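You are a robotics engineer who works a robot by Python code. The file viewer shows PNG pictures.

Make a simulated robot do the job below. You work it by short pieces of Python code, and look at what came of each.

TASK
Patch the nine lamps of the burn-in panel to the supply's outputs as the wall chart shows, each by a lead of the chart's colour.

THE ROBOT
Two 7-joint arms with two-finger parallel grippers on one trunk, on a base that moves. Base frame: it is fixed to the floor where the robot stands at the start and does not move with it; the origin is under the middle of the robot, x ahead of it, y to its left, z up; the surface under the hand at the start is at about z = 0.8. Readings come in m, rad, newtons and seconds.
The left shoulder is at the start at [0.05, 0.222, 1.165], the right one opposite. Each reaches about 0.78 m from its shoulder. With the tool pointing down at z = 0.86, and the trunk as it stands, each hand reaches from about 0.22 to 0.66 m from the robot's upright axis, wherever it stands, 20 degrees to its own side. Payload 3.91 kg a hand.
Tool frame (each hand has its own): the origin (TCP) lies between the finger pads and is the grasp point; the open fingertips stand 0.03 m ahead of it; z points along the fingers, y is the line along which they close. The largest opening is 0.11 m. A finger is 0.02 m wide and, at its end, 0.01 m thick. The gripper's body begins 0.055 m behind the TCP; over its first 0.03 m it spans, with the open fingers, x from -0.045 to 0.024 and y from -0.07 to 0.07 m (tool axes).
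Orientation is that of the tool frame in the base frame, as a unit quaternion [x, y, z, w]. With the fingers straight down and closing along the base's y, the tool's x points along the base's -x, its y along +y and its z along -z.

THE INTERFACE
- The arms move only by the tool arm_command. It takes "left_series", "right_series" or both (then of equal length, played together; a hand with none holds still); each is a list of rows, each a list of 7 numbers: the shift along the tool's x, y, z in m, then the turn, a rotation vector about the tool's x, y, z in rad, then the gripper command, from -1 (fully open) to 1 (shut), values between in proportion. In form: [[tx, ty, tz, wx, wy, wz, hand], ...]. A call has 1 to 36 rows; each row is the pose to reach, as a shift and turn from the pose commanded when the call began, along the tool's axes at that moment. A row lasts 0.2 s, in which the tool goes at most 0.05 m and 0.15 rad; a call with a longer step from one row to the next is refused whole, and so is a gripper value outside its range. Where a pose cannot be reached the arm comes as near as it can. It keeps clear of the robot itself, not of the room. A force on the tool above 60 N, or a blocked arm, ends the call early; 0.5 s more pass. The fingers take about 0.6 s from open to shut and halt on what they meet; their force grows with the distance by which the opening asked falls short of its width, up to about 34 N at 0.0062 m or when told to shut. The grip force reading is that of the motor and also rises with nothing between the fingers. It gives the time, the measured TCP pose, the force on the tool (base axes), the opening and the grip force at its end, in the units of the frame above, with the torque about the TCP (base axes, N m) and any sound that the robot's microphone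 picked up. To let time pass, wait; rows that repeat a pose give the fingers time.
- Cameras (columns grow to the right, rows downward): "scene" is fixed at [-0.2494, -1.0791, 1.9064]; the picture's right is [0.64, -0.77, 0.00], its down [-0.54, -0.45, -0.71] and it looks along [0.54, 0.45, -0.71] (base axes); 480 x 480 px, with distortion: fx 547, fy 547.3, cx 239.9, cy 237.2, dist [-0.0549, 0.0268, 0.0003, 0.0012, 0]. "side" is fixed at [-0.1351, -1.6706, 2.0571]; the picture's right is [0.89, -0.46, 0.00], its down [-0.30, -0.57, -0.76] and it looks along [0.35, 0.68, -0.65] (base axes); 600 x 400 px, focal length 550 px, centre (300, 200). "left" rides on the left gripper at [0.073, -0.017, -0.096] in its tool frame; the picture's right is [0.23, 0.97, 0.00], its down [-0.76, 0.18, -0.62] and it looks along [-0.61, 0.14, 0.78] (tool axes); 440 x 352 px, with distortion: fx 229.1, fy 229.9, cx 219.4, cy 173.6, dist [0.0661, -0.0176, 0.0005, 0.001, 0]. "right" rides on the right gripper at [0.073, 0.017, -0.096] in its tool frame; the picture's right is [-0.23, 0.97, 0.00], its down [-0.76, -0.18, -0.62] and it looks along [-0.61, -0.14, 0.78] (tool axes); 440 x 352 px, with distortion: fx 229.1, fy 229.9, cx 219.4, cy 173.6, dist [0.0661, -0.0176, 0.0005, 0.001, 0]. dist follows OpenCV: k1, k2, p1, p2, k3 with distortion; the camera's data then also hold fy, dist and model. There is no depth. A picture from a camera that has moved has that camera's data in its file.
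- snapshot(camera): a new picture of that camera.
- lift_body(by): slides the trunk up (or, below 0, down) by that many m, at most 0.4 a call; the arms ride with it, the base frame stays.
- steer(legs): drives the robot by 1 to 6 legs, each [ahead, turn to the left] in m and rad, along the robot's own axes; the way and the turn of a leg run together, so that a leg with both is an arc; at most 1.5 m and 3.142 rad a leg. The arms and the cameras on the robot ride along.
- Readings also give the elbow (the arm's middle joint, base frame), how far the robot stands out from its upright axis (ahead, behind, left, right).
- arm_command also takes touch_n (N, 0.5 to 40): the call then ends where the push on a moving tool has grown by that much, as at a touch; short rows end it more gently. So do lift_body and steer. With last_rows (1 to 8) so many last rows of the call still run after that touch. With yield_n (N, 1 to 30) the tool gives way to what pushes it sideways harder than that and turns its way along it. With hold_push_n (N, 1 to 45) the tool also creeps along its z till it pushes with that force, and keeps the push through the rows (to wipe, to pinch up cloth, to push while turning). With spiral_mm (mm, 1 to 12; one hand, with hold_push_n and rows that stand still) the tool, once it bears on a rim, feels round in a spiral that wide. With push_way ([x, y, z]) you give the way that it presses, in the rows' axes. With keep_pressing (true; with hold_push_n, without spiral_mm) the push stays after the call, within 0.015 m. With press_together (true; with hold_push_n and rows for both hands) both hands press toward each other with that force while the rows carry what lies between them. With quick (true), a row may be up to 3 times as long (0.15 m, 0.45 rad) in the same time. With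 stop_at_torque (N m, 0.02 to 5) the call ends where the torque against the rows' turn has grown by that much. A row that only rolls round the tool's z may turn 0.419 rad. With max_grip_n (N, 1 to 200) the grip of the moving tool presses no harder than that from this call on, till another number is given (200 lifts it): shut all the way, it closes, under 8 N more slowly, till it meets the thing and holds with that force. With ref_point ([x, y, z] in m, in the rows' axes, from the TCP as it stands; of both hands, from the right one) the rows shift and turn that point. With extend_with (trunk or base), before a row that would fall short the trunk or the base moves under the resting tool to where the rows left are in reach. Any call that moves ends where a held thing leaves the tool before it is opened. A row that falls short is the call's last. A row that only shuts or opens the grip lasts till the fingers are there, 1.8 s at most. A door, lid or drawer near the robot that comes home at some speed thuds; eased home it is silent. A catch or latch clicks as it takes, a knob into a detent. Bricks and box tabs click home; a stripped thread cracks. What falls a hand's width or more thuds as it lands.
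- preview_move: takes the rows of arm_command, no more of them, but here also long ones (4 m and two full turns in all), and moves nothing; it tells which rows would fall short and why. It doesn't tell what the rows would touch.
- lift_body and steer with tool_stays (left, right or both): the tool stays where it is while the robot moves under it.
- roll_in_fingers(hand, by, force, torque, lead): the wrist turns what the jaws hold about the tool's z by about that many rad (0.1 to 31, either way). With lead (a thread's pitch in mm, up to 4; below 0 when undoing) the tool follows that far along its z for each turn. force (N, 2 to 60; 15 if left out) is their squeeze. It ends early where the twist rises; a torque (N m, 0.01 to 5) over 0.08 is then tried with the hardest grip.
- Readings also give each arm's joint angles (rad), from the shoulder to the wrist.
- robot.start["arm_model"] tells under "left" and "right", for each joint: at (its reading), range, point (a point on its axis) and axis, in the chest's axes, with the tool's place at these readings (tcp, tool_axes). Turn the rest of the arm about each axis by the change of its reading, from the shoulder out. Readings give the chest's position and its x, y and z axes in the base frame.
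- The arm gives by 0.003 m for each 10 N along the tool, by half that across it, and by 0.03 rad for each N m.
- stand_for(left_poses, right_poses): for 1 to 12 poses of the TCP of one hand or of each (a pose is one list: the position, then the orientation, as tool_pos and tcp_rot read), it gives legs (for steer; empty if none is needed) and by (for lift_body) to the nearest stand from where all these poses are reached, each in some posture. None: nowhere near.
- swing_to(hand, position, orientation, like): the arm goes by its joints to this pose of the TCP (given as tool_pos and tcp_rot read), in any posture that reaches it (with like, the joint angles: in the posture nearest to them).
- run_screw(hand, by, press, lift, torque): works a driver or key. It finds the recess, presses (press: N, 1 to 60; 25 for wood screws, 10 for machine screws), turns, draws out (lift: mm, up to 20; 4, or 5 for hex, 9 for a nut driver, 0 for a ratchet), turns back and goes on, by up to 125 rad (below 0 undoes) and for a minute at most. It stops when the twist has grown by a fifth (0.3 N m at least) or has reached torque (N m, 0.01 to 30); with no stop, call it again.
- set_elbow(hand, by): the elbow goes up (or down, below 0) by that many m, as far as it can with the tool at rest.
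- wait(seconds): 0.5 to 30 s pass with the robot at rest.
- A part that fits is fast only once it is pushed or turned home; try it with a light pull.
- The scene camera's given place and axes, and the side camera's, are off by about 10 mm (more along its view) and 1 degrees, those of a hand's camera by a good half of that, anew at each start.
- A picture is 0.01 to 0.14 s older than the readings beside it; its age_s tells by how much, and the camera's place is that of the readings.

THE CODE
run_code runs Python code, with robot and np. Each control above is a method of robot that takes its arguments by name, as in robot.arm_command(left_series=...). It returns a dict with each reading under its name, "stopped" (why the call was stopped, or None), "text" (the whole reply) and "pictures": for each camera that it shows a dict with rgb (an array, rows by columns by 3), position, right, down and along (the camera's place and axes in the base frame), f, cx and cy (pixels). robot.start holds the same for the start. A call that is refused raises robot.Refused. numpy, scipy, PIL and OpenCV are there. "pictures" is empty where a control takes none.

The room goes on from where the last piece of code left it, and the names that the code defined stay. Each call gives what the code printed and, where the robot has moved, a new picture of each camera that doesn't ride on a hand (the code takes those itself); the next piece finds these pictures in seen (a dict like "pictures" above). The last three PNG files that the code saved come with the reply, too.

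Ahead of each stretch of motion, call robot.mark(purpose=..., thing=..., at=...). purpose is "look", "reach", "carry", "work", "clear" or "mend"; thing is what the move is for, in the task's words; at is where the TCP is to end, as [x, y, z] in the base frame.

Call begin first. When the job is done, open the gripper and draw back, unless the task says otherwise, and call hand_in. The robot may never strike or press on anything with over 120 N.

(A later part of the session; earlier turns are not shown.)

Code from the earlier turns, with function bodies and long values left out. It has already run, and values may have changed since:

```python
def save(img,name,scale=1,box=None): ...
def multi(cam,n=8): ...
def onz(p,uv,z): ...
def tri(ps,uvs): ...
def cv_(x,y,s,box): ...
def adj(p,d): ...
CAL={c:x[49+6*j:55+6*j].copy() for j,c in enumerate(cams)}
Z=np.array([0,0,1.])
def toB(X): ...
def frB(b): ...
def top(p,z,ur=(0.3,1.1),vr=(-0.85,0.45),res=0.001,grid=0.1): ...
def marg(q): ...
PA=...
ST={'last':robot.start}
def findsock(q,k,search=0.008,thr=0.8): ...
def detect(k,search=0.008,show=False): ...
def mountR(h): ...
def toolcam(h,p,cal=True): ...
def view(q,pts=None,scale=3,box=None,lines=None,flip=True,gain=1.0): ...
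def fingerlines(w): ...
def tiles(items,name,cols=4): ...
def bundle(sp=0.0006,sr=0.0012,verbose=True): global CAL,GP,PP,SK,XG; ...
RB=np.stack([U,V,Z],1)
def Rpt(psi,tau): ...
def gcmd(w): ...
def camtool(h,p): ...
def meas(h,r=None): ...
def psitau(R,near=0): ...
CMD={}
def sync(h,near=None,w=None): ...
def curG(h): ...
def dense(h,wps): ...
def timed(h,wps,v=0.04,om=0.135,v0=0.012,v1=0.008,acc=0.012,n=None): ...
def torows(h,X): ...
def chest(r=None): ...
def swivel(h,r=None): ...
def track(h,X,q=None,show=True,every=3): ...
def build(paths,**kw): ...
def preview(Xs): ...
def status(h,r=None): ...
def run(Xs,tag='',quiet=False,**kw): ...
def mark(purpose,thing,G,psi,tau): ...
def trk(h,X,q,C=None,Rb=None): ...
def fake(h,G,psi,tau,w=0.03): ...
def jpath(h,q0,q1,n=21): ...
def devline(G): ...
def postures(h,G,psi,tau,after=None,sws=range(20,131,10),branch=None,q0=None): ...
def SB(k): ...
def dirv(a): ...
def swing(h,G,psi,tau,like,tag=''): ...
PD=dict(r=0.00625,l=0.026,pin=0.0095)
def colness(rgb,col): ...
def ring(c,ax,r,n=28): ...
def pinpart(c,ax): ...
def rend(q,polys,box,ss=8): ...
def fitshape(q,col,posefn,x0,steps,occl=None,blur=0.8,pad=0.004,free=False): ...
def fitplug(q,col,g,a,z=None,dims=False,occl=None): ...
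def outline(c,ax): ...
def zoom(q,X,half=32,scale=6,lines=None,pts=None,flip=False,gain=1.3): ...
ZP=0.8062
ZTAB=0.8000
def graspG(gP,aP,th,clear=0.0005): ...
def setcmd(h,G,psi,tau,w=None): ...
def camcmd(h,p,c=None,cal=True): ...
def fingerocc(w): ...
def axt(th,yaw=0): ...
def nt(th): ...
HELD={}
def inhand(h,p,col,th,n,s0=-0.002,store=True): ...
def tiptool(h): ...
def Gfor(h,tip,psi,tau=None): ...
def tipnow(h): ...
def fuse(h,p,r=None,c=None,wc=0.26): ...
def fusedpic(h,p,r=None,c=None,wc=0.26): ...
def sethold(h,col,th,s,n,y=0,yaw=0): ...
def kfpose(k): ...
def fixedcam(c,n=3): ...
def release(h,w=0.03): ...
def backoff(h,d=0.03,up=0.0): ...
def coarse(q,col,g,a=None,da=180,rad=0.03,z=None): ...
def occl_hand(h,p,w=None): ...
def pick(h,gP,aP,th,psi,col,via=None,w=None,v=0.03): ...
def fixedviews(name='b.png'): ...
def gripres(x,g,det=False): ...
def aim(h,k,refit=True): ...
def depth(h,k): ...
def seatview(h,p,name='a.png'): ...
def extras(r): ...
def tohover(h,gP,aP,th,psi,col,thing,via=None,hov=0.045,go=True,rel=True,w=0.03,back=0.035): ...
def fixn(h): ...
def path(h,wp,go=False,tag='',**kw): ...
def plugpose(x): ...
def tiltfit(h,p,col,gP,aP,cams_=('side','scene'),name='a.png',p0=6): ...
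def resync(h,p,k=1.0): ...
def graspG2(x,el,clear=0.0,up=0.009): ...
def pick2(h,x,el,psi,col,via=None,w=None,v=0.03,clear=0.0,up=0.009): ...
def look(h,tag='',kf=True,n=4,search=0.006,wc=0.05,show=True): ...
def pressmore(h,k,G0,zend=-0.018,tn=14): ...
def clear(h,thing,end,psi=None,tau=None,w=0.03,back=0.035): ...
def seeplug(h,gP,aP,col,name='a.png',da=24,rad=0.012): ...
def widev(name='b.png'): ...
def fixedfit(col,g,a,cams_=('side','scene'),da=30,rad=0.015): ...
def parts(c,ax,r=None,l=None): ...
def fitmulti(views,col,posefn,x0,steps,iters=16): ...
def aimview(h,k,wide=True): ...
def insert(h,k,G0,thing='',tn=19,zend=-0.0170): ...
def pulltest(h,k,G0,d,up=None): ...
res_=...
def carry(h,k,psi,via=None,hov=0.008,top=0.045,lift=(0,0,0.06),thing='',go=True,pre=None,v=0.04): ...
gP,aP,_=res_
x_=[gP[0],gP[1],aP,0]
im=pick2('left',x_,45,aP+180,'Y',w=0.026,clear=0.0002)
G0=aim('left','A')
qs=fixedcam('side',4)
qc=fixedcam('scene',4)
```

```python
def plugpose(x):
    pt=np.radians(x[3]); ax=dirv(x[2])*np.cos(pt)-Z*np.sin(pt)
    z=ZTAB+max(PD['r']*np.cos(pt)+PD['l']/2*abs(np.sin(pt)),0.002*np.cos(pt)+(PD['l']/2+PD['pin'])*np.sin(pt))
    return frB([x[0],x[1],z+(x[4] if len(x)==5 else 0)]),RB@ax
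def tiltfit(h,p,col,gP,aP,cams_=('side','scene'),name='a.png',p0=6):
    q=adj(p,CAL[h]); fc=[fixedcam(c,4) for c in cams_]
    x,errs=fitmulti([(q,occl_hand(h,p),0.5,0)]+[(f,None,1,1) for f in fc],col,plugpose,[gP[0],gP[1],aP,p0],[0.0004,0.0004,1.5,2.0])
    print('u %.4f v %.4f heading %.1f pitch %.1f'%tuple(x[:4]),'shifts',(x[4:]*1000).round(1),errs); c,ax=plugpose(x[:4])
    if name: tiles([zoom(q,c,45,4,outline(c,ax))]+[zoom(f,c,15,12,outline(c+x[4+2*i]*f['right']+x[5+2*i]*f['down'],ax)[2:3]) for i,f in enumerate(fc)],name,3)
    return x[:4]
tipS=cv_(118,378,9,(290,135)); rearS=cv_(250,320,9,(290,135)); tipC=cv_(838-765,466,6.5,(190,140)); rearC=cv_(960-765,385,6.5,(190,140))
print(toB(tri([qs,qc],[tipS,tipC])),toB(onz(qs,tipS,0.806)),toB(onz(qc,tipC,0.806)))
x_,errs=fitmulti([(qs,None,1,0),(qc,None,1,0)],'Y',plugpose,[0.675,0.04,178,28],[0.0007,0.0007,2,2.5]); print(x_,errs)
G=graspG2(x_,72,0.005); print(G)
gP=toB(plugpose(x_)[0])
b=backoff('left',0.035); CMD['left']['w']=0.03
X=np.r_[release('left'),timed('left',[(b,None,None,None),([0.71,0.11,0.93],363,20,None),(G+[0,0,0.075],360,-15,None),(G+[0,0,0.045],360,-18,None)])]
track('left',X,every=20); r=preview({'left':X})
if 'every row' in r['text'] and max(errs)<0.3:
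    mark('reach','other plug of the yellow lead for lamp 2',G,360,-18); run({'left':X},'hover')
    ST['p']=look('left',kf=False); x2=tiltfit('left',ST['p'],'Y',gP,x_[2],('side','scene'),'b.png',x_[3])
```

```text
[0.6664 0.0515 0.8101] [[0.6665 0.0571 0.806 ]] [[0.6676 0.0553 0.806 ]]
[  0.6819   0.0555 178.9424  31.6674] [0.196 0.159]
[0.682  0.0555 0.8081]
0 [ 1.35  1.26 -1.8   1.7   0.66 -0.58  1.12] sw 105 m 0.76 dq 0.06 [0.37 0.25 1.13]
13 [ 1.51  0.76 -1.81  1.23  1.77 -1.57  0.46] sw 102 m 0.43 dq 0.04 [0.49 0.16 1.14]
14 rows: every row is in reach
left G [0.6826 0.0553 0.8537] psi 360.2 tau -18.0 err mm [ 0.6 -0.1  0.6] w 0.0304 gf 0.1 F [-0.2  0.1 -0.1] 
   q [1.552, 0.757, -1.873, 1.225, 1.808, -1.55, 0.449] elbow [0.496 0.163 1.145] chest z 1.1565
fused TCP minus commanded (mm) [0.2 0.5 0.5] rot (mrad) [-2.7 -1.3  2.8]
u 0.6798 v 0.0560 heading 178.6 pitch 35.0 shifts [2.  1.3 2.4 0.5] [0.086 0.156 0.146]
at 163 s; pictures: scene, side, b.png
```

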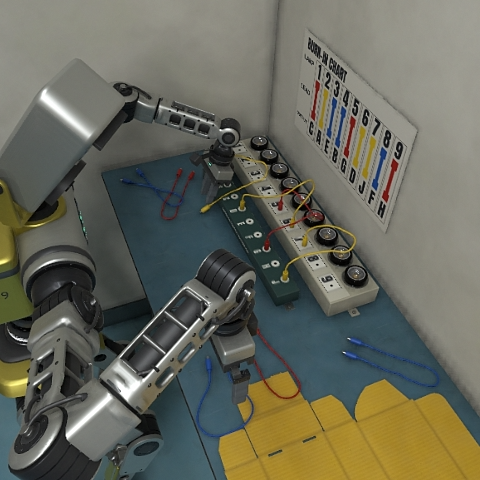

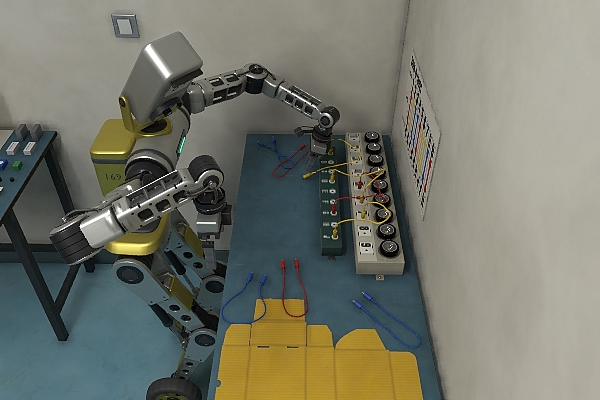

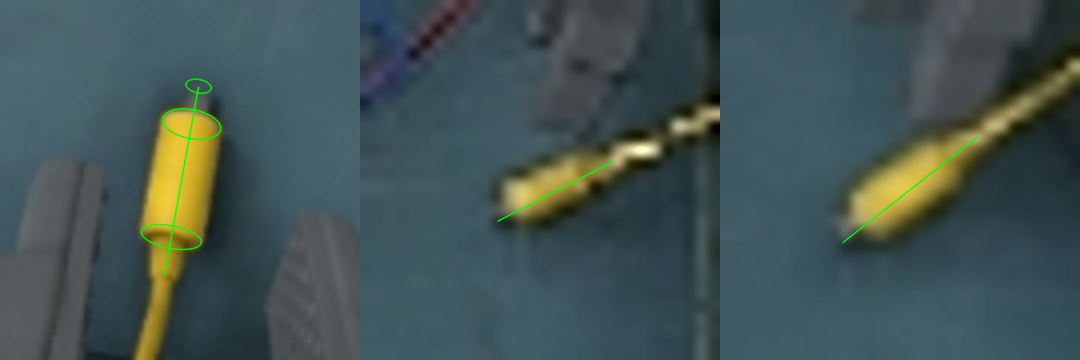

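```python
x2[3]=34
im=pick2('left',x2,77,x2[2]+180,'Y',clear=0.005); save(im,'b.png',0.5)
if 0.0095<ST['last']['left_grip_width']<0.013:
    p=carry('left','2',362,via=[([0.77,0.13,0.97],360,18,None)],thing='yellow lead to lamp 2',top=0.075,lift=(-0.005,0.005,0.07))
    tiles([view(multi('side',2),None,6,(295,120,400,215),flip=False),view(multi('scene',2),None,5,(195,120,325,234),flip=False)],'c.png',2)
```

```text
7 rows: every row is in reach
left G [0.6807 0.0541 0.8084] psi 358.8 tau -12.8 err mm [-1.  -1.7  1.2] w 0.0117 gf 33.9 F [ 0.2 -0.9 -0.1] 
   q [1.484, 0.78, -1.904, 1.285, 1.733, -1.374, 0.463] elbow [0.487 0.167 1.131] chest z 1.1594
fused TCP minus commanded (mm) [-0.5 -0.9  0.4] rot (mrad) [-0.3 -2.9  3.3]
in hand: s -2.1 y -0.6 mm yaw 1.7  err 0.140  n 6.0
Fz 0.2  theta 43.0  n 6.1  s expected -2.3
my track: margin 0.53 dq 0.18 elbow v 0.22 z 1.12 end [ 1.38  0.98 -1.68  1.24  1.18 -0.6   0.55]
16 rows: every row is in reach
left G [0.8654 0.1575 0.8838] psi 361.9 tau 42.9 err mm [-1.2 -2.1  1.2] w 0.0117 gf 34.1 F [ 0.3 -0.8 -0.4] 
   q [1.457, 0.976, -1.796, 1.237, 1.215, -0.56, 0.576] elbow [0.449 0.207 1.134] chest z 1.1596
fused TCP minus commanded (mm) [-0.8 -0.6  0.6] rot (mrad) [-1.6  0.2 -0.1]
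seen 123 tip-socket by pose [-0.8 -0.7  8.6]
socket seen - model [-1.4 -0.2  0. ]
at 169 s; pictures: scene, side, b.png, a.png, c.png
```

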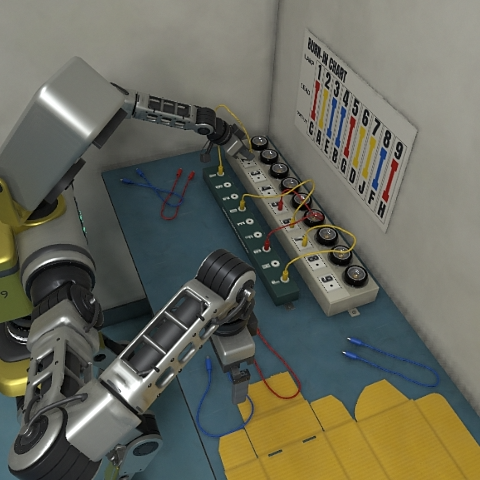

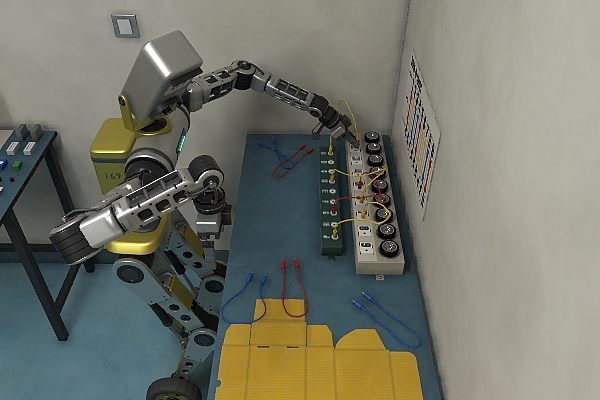

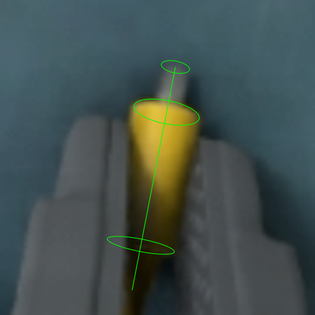

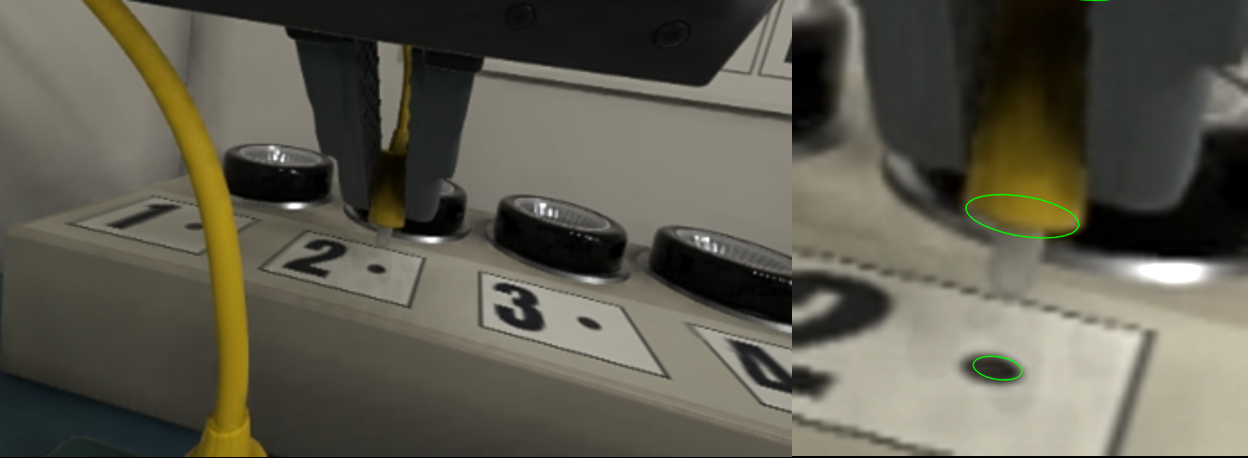

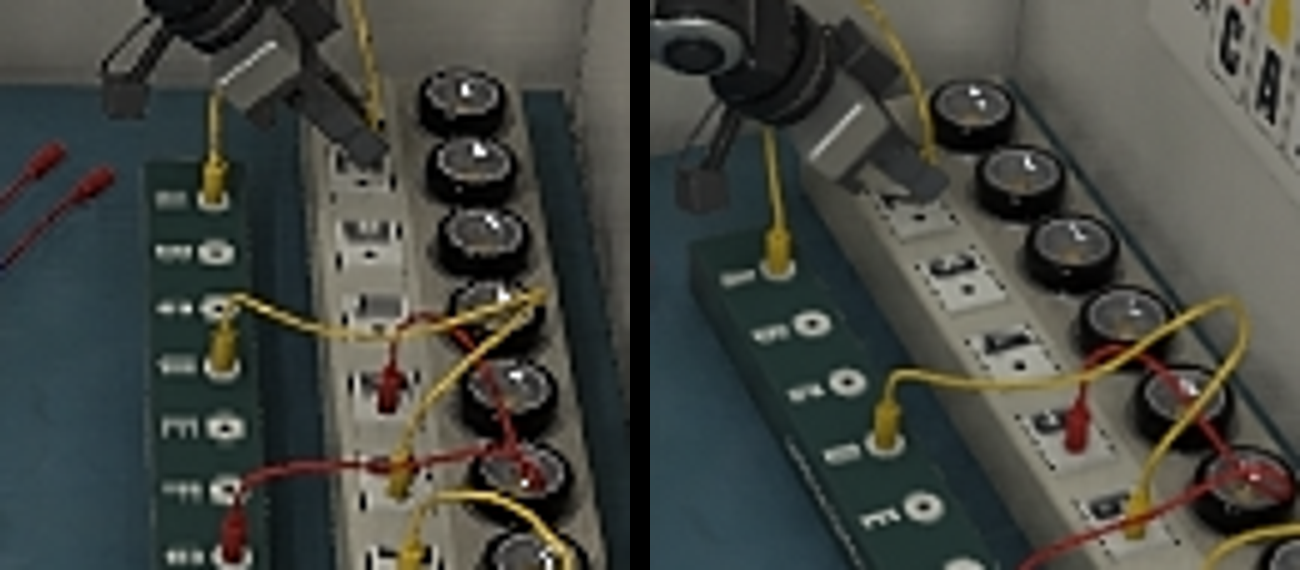

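```python
G0=aim('left','2')
ok=insert('left','2',G0,'yellow lead into lamp 2')
qs=fixedcam('side',4); qc=fixedcam('scene',4)
for k in ['R1a','R1b','B1a','B1b']: print(k,coarse(qs,k[0],toB(PP[k]),PA[k],20,0.01),coarse(qc,k[0],toB(PP[k]),PA[k],20,0.01),toB(PP[k]))
tiles([view(multi('side',2),None,5,(280,85,400,200),flip=False),view(multi('scene',2),None,5,(170,85,300,200),flip=False)],'c.png',2)
```

```text
frame offset [-0.3  0.5 -0.1 -0.4 -0.3  0. ]
to socket mm [ 0.8  0.7 -9.2]
  >> heard : snap
depth 8.8 F [-4.   1.1 12.1] w 0.0117 tip-socket [-1.1 -0.6 -8.8]
after pull: depth 8.7 F [-2.4 -0.2  1.6] tip-socket [-1.1 -0.1 -8.7]
after pull: depth 8.4 F [-1.4  0.6 -3.2] tip-socket [-1.1  0.2 -8.4]
HOLDS
R1a (array([0.6955, 0.2237, 0.8062]), np.float64(53.0), np.float32(0.17835084)) (array([0.6965, 0.2247, 0.8062]), np.float64(53.0), np.float32(0.15005855)) [0.6945 0.2217 0.8075]
R1b (array([0.6647, 0.2509, 0.8062]), np.float64(60.0), np.float32(0.17688645)) (array([0.6647, 0.2509, 0.8062]), np.float64(60.0), np.float32(0.14512287)) [0.6627 0.2479 0.8075]
B1a (array([0.4983, 0.2644, 0.8062]), np.float64(132.0), np.float32(0.28616112)) (array([0.4983, 0.2634, 0.8062]), np.float64(140.0), np.float32(0.24221355)) [0.4943 0.2674 0.8075]
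B1b (array([0.5478, 0.2928, 0.8062]), np.float64(102.0), np.float32(0.21088357)) (array([0.5468, 0.2958, 0.8062]), np.float64(98.0), np.float32(0.21439433)) [0.5478 0.2918 0.8075]
at 174 s; pictures: scene, side, a.png, c.png
```

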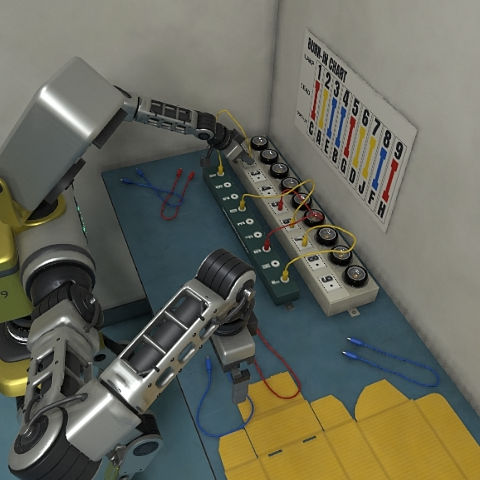

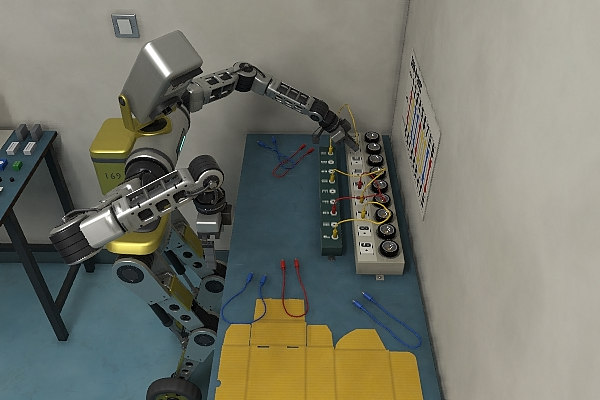

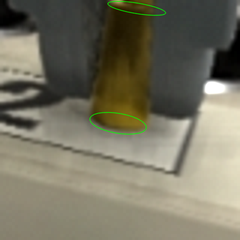

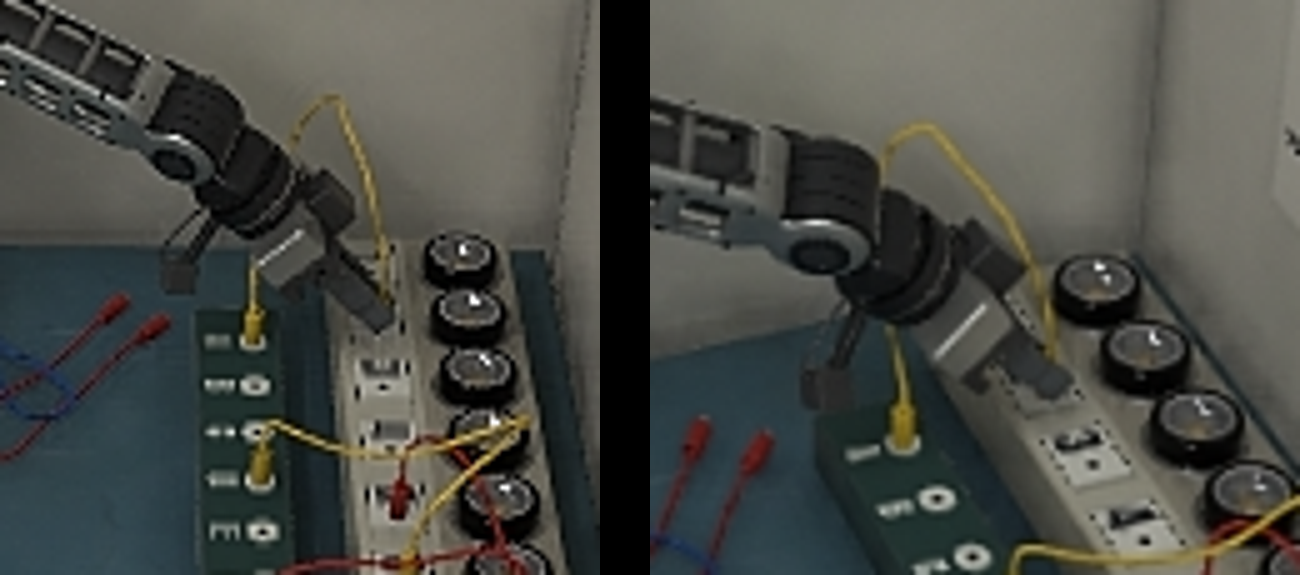

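```python
gP=np.array([0.695,0.2235,ZP]); aP=55
res_=tohover('left',gP,aP,45,aP+180,'R','red lead for lamp 1',via=[([0.815,0.095,0.94],360,42,None),([0.74,0.08,0.99],340,25,None),([0.675,0.15,0.96],285,-12,None)])
tiles([view(multi('side',2),None,4,(240,85,400,200),flip=False),view(multi('scene',2),None,4,(140,85,300,200),flip=False)],'c.png',2)
```

```text
my track: margin 0.25 dq 0.19 elbow v 0.25 z 1.13 end [ 1.51  1.18 -2.02  1.81  0.6  -1.29 -1.18]
28 rows: every row is in reach
left G [0.6937 0.2256 0.8532] psi 235.1 tau -45.0 err mm [-2.3  0.5  0.6] w 0.0294 gf 0.0 F [0.8 0.9 0.1] 
   q [1.621, 1.157, -2.155, 1.806, 0.62, -1.258, -1.131] elbow [0.403 0.237 1.157] chest z 1.1606
fused TCP minus commanded (mm) [-2.   1.   0.6] rot (mrad) [-0.8 -0.2  3.2]
plug [0.6936 0.2235 0.8062] heading 50.9 err 0.039 moved mm [-1.4 -0.   0. ]
at 181 s; pictures: scene, side, a.png, c.png
```

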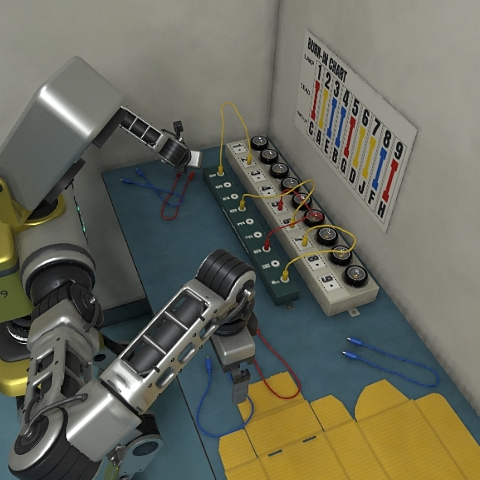

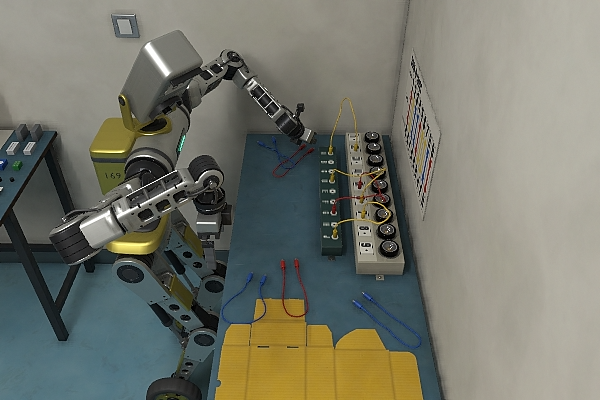

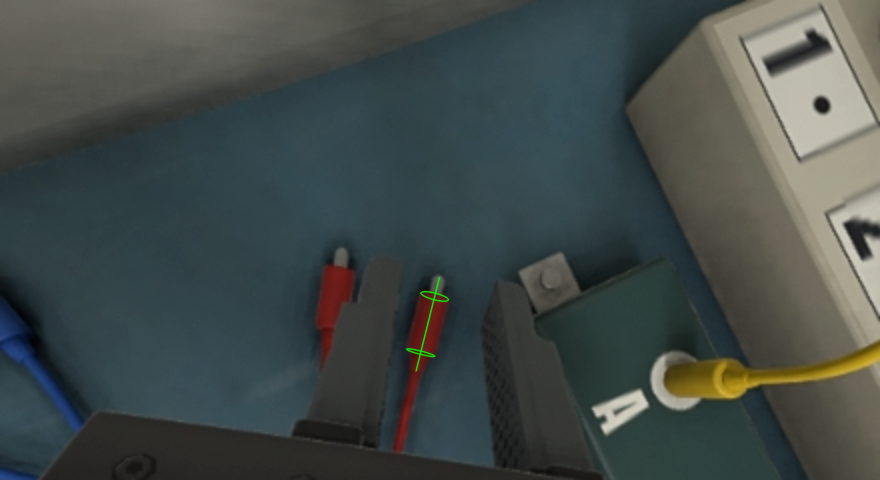

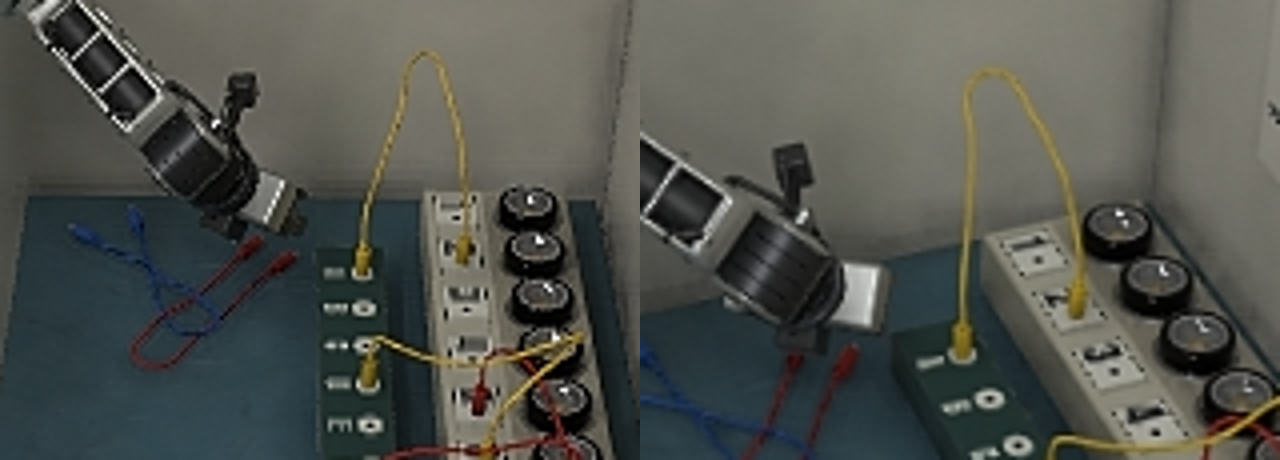

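```python
gP,aP,_=res_; x_=[gP[0],gP[1],aP,0]
im=pick2('left',x_,45,aP+180,'R',w=0.026,clear=0.0002); save(im,'a.png',0.4)
wp=[([0.69,0.17,0.89],245,-30,None),([0.665,0.11,1.02],285,0,None),([0.60,0.115,1.14],320,20,None),([0.59,0.12,1.21],325,24,None)]
if 0.0095<ST['last']['left_grip_width']<0.013 and path('left',wp,v=0.028,v1=0.005,acc=0.005):
    mark('carry','red lead out of the blue one',wp[-1][0],325,24)
    run({'left':timed('left',wp,v=0.028,v1=0.005,acc=0.005)},'lift R1')
    tiles([view(multi('side',1),None,4.5,(235,70,365,210),flip=False),view(multi('scene',1),None,4,(110,80,260,237),flip=False)],'c.png',2)
```

```text
7 rows: every row is in reach
left G [0.6928 0.2239 0.8067] psi 230.9 tau -45.0 err mm [-2.  -1.1 -0.6] w 0.0112 gf 34.4 F [ 0.1 -0.8  0. ] 
   q [1.484, 1.133, -2.145, 1.749, 0.504, -1.15, -1.082] elbow [0.403 0.235 1.139] chest z 1.1596
fused TCP minus commanded (mm) [-1.9 -0.4 -0. ] rot (mrad) [-1.4 -0.4  1.6]
in hand: s -0.0 y -0.4 mm yaw 1.4  err 0.152  n -1.1
Fz 0.0  theta 45.0  n -1.1  s expected -0.4
my track: margin 0.05 dq 0.15 elbow v 0.27 z 1.14 end [ 1.94  1.34 -1.08  1.74  1.9  -1.96 -0.03]
21 rows: every row is in reach
left G [0.5881 0.1198 1.211 ] psi 324.9 tau 23.7 err mm [-1.8 -0.3  1.1] w 0.0112 gf 34.1 F [ 0.1 -0.3 -0.3] 
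   q [2.225, 1.361, -1.412, 1.749, 1.946, -1.904, -0.049] elbow [0.329 0.261 1.212] chest z 1.1597
at 188 s; pictures: scene, side, a.png, c.png
```

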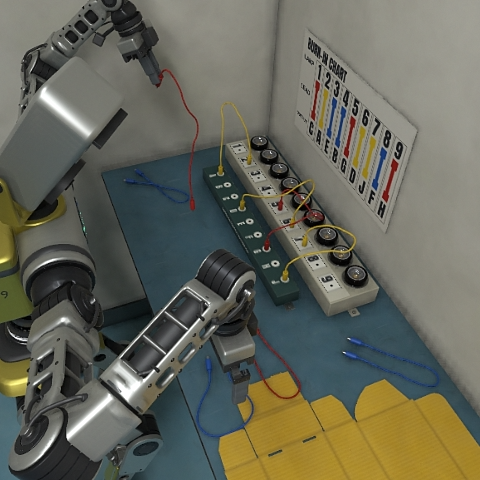

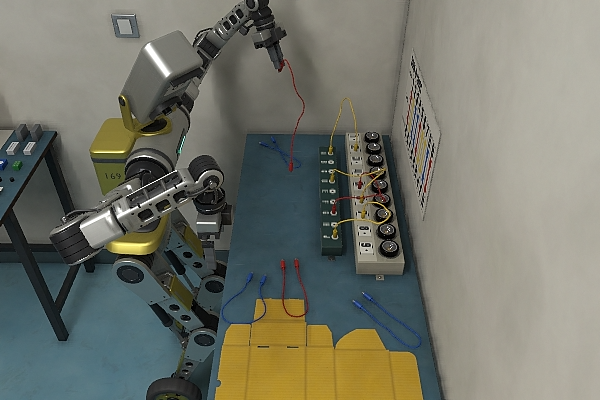

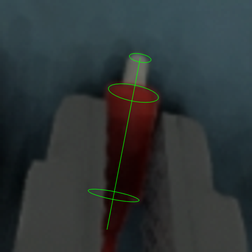

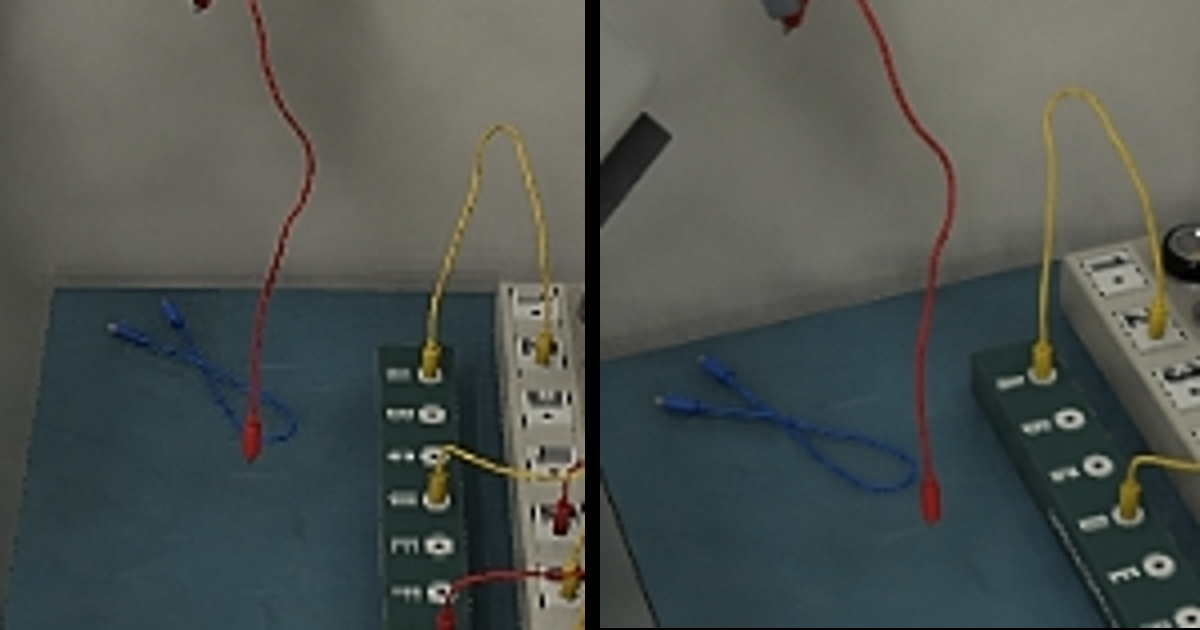

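```python
def landing(h,G,psi,tau,z0,z1):
    X1=timed(h,[(np.r_[G,z0],psi,tau,None)],v=0.03,v0=0.01,v1=0.01)
    X2=np.array([np.r_[G,z,psi,tau,0.0] for z in np.arange(z0-0.008,z1,-0.008)])
    return np.r_[X1,X2]
pre=landing('left',[0.525,0.0],330,27,1.175,1.11)
p=carry('left','C',355,via=[([0.64,0.015,1.01],342,33,None)],lift=None,pre=pre,top=0.05,thing='red lead to output C')
tiles([view(multi('side',1),None,4.5,(245,120,395,230),flip=False),view(multi('scene',1),None,4,(150,135,320,259),flip=False)],'c.png',2)
```

```text
my track: margin 0.08 dq 0.16 elbow v 0.27 z 1.06 end [ 0.77  1.09 -1.03  1.85  0.64 -0.87  0.82]
29 rows: every row is in reach
left G [0.7657 0.0486 0.8692] psi 355.0 tau 45.1 err mm [-1.8 -0.5 -0.3] w 0.0112 gf 34.4 F [-0.8  0.  -0.4] 
   q [1.415, 1.133, -1.84, 1.854, 0.609, -0.7, 1.171] elbow [0.407 0.234 1.128] chest z 1.16
fused TCP minus commanded (mm) [-1.9 -0.2 -0.4] rot (mrad) [-1.5 -1.6  1.2]
seen BCE4 tip-socket by pose [-1.8 -0.2  7.7]
socket seen - model [-1.7 -0.4  0. ]
at 198 s; pictures: scene, side, a.png, c.png
```

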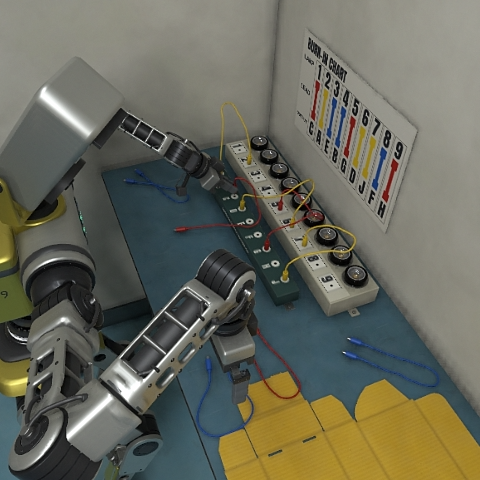

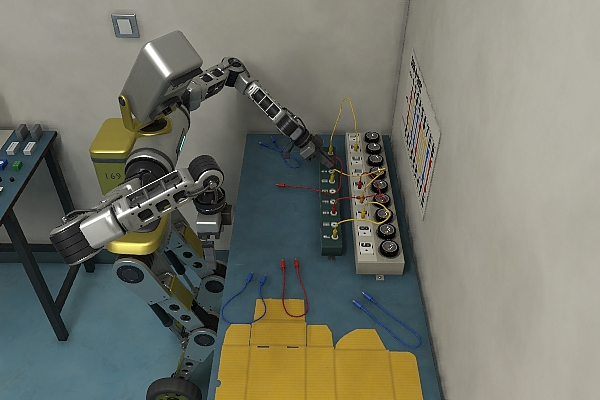

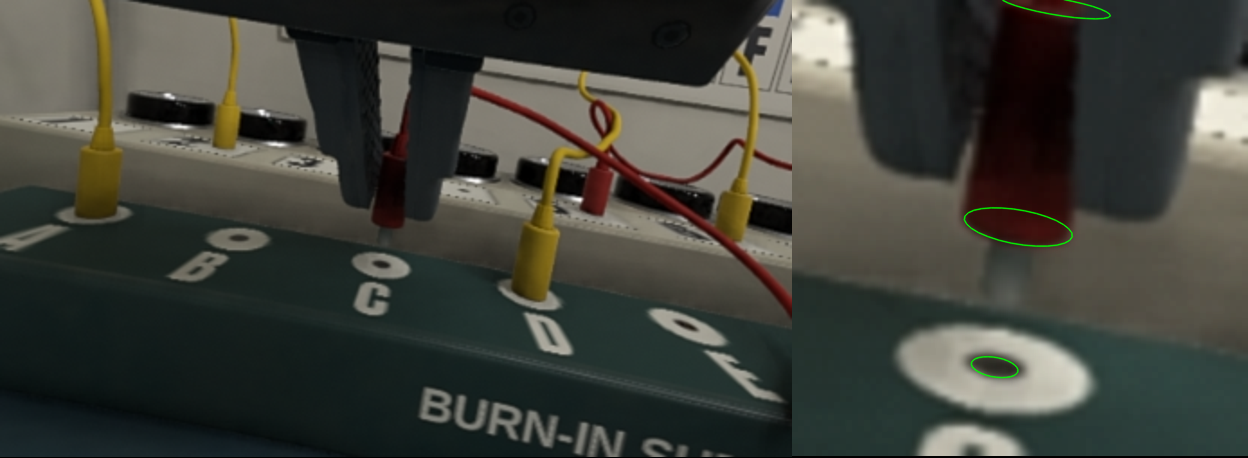

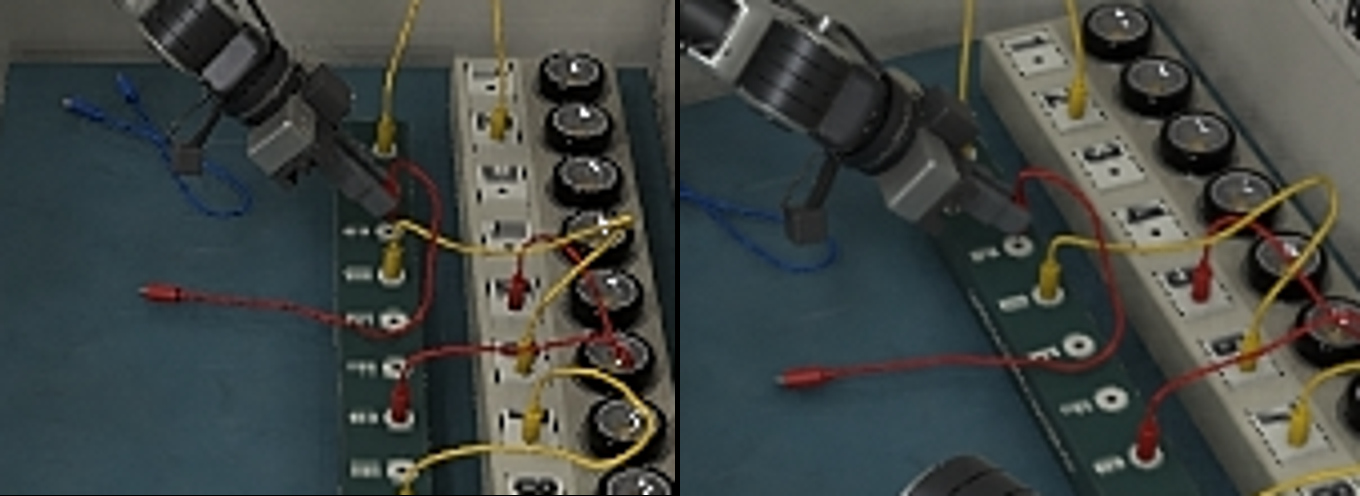

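```python
G0=aim('left','C')
ok=insert('left','C',G0,'red lead into output C')
def fixedpose(col,g,a,p0=10,cams_=('side','scene'),da=32,rad=0.02):
    fc=[fixedcam(c,4) for c in cams_]; g1,a1,e1=coarse(fc[0],col,g,a,da,rad)
    x,errs=fitmulti([(f,None,1,0) for f in fc],col,plugpose,[g1[0],g1[1],a1,p0],[0.0007,0.0007,2,2.5])
    print('coarse',g1,a1,'%.2f'%e1,'fit',x,errs); return x,max(errs)
def tohover2(h,x,el,psi,col,thing,via,hov=0.045,cams_=('side','scene'),back=0.035,w=0.03,rel=True):
    G=graspG2(x,el); c=CMD[h]; w0=c['w']; X0=release(h,w) if rel else np.zeros((0,6)); c['w']=w
    X=np.r_[X0,timed(h,([(backoff(h,back),None,None,None)] if rel else [])+via+[(G+[0,0,hov+0.03],psi,el-90+2,None),(G+[0,0,hov],psi,el-90,None)])]; c['w']=w0
    qs,Es=trk(h,X,np.array(ST['last'][h+'_joint angles']))
    if qs is not None: print('my track: margin %.2f dq %.2f elbow v %.2f z %.2f end'%(marg(qs).min(),np.abs(np.diff(qs,axis=0)).max(),Es[:,1].max(),Es[:,2].min()),qs[-1].round(2))
    r=preview({h:X})
    if 'every row' not in r['text']: return None
    mark('reach',thing,G,psi,el-90); run({h:X},'hover')
    p=ST['p']=look(h,kf=False); g1,a1,e1=coarse(adj(p,CAL[h]),col,toB(plugpose(x)[0]),x[2],20,0.01,toB(plugpose(x)[0])[2])
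    return tiltfit(h,p,col,g1,a1,cams_,'b.png',x[3])
g=toB(onz(fixedcam('side',1),cv_(162,293,4.5,(245,120)),0.808)[0]); print(g)
x_,e_=fixedpose('R',g,170)
if ok and e_<0.25:
    el=45+max(x_[3],0); x2=tohover2('left',x_,el,x_[2]+180,'R','other plug of the red lead for lamp 1',[([0.69,0.03,0.95],352,20,None)])
```

```text
frame offset [ 0.2  0.3  0.8 -0.5  0.4 -0.4]
to socket mm [ 0.8 -0.1 -7.9]
  >> heard : snap
depth 9.1 F [-2.8  1.9 10.1] w 0.0112 tip-socket [-0.  -1.3 -9.1]
after pull: depth 9.0 F [ 1.7  1.4 -1.9] tip-socket [ 0.3 -0.9 -9. ]
HOLDS
[0.5876 0.0052 0.808 ]
coarse [0.5936 0.0042 0.8062] 170.0 0.26 fit [  0.5943   0.004  164.8945   1.3862] [0.128 0.121]
my track: margin 0.17 dq 0.27 elbow v 0.25 z 1.13 end [ 1.52  0.56 -2.01  1.26  1.98 -1.82  0.39]
18 rows: every row is in reach
left G [0.5931 0.0039 0.8508] psi 344.9 tau -43.9 err mm [ 0.7 -0.7 -1.2] w 0.0306 gf 0.1 F [-0.2 -0.9  0.3] 
   q [1.485, 0.56, -1.963, 1.239, 1.946, -1.838, 0.4] elbow [0.525 0.114 1.128] chest z 1.1596
fused TCP minus commanded (mm) [ 0.   0.  -2.3] rot (mrad) [ 4.   1.9 -0.6]
u 0.5931 v 0.0038 heading 158.0 pitch 8.3 shifts [0.8 0.5 2.  0.4] [0.068 0.127 0.125]
at 207 s; pictures: scene, side, a.png, b.png
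```

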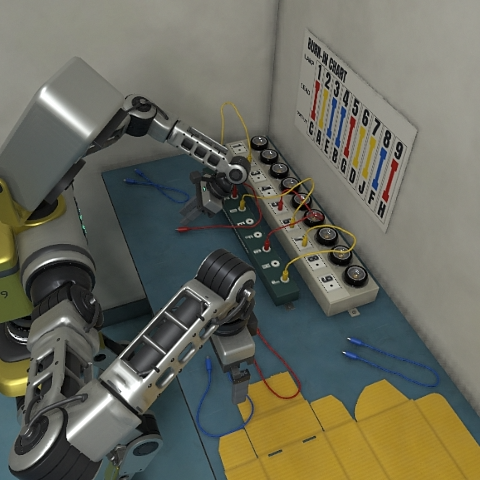

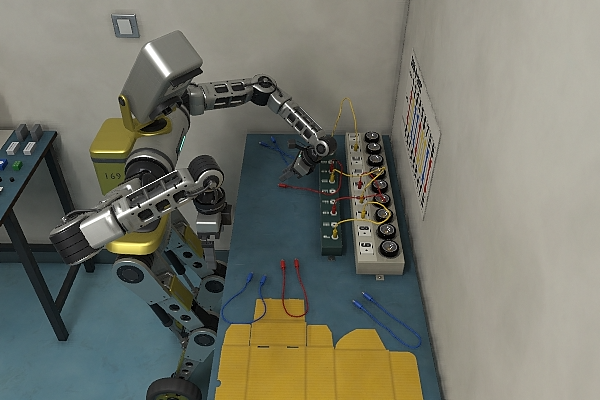

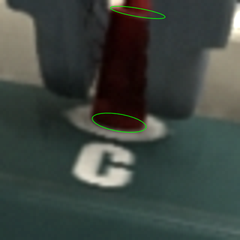

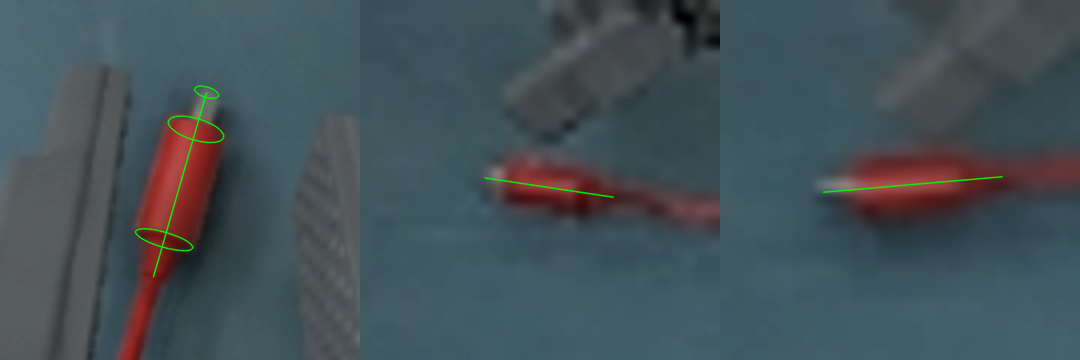

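```python
im=pick2('left',x2,53,x2[2]+180,'R',clear=0.0008); save(im,'b.png',0.4)
if 0.0095<ST['last']['left_grip_width']<0.013:
    p=carry('left','1',358,via=[([0.66,0.13,0.97],348,0,None),([0.76,0.225,1.0],356,28,None)],thing='red lead to lamp 1',top=0.07)
    tiles([view(multi('side',2),None,5,(280,85,400,200),flip=False),view(multi('scene',2),None,5,(170,85,320,220),flip=False)],'c.png',2)
```

```text
8 rows: every row is in reach
left G [0.5912 0.0027 0.806 ] psi 338.1 tau -36.8 err mm [-0.2 -1.6 -0.8] w 0.0116 gf 33.4 F [ 0.5  0.1 -0.3] 
   q [1.435, 0.581, -1.969, 1.332, 1.808, -1.682, 0.356] elbow [0.52  0.118 1.117] chest z 1.1596
fused TCP minus commanded (mm) [ 0.2 -0.8 -0.9] rot (mrad) [-4.1 -2.6  1.4]
in hand: s -1.5 y -0.6 mm yaw 2.1  err 0.263  n 1.6
Fz 0.1  theta 44.7  n 1.6  s expected -1.5
my track: margin 0.31 dq 0.17 elbow v 0.26 z 1.12 end [ 1.37  1.04 -1.69  1.03  1.69 -0.49 -0.07]
20 rows: every row is in reach
left G [0.8613 0.2319 0.8826] psi 357.9 tau 44.8 err mm [-0.2 -1.2 -0.7] w 0.0116 gf 33.9 F [-0.6 -0.3 -0.3] 
   q [1.381, 1.031, -1.719, 1.026, 1.705, -0.473, -0.073] elbow [0.432 0.218 1.125] chest z 1.1623
fused TCP minus commanded (mm) [-0.4 -0.5 -0.9] rot (mrad) [-0.7 -2.1 -1.2]
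seen 1 tip-socket by pose [-0.3 -0.5  7.2]
socket seen - model [-0.6 -0.3  0. ]
at 213 s; pictures: scene, side, b.png, a.png, c.png
```

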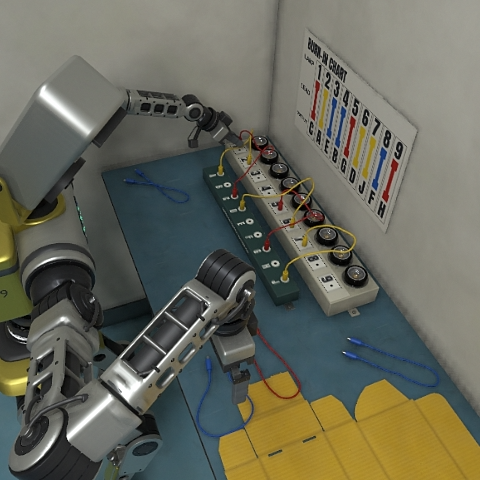

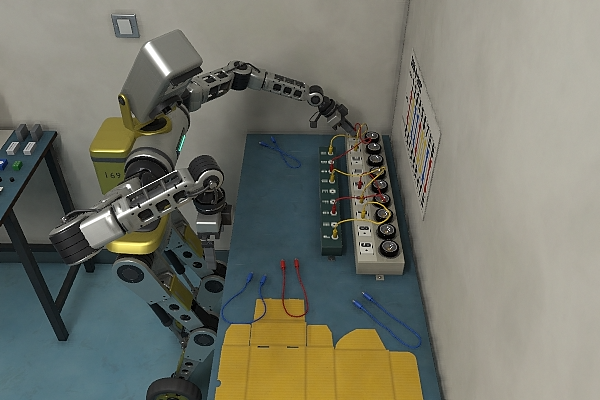

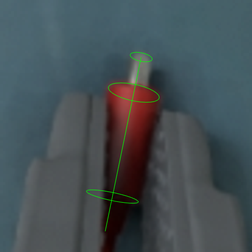

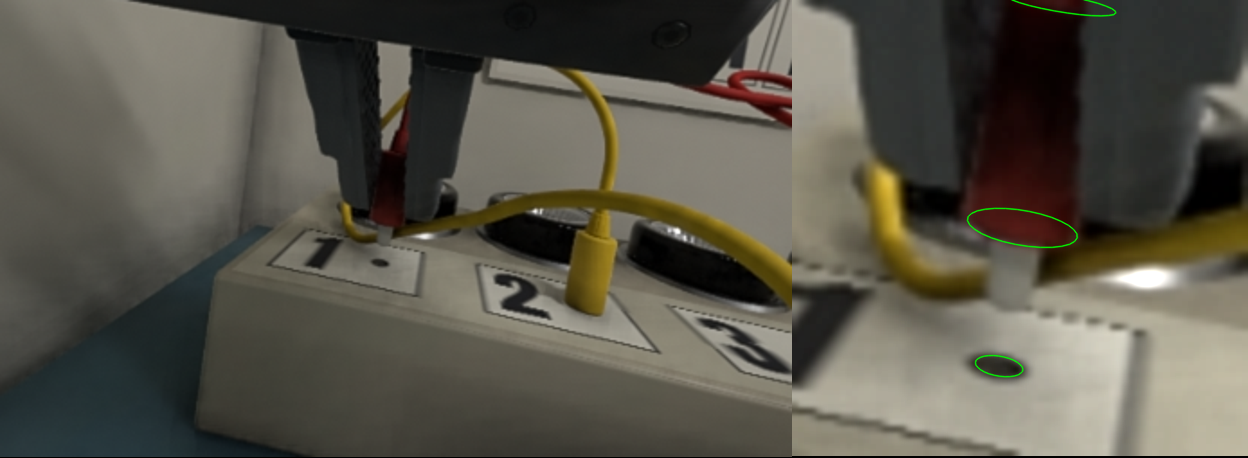

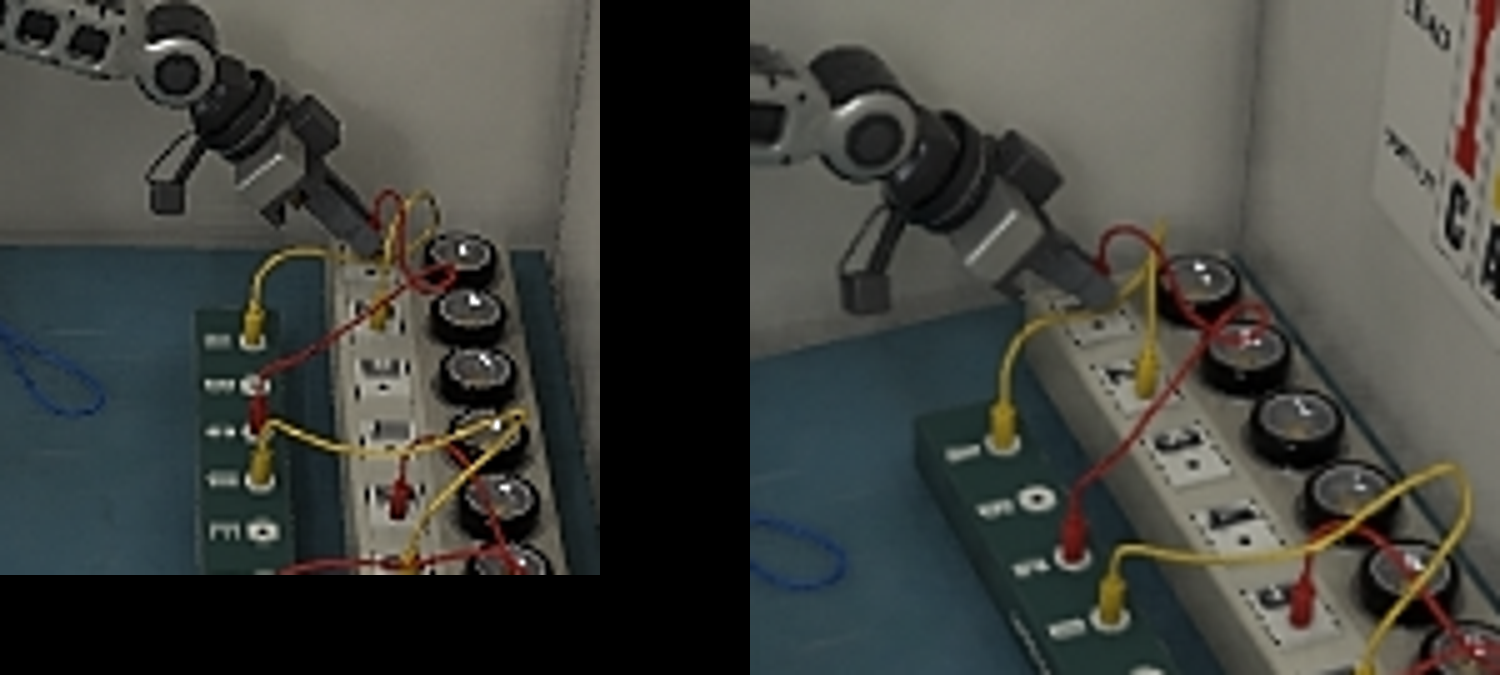

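```python
G0=aim('left','1')
ok=insert('left','1',G0,'red lead into lamp 1')
p=multi('left',3); save(view(p,None,2.6,(60,70,360,230)),'b.png')
qs=fixedcam('side',4); qc=fixedcam('scene',4)
save(top(qc,ZP,(0.42,0.72),(0.0,0.37),0.0006,0.05),'c.png')
xb1,e1=fixedpose('B',[0.498,0.264],130,0,rad=0.012); xb2,e2=fixedpose('B',[0.547,0.294],100,0,rad=0.012)
```

```text
frame offset [ 0.1  0.2  0.  -0.2  0.1  0. ]
to socket mm [ 0.2  0.3 -7.4]
depth 6.1 F [-2.5 -0.3 12.6] w 0.0116 tip-socket [ 0.3 -0.6 -6.1]
NOT HOME
coarse [0.509  0.258  0.8062] 150.0 0.29 fit [  0.5099   0.2593 142.0853   2.5659] [0.141 0.084]
coarse [0.545  0.293  0.8062] 112.0 0.23 fit [  0.5458   0.2903 112.1734  -1.8846] [0.105 0.065]
at 217 s; pictures: scene, side, a.png, b.png, c.png
```

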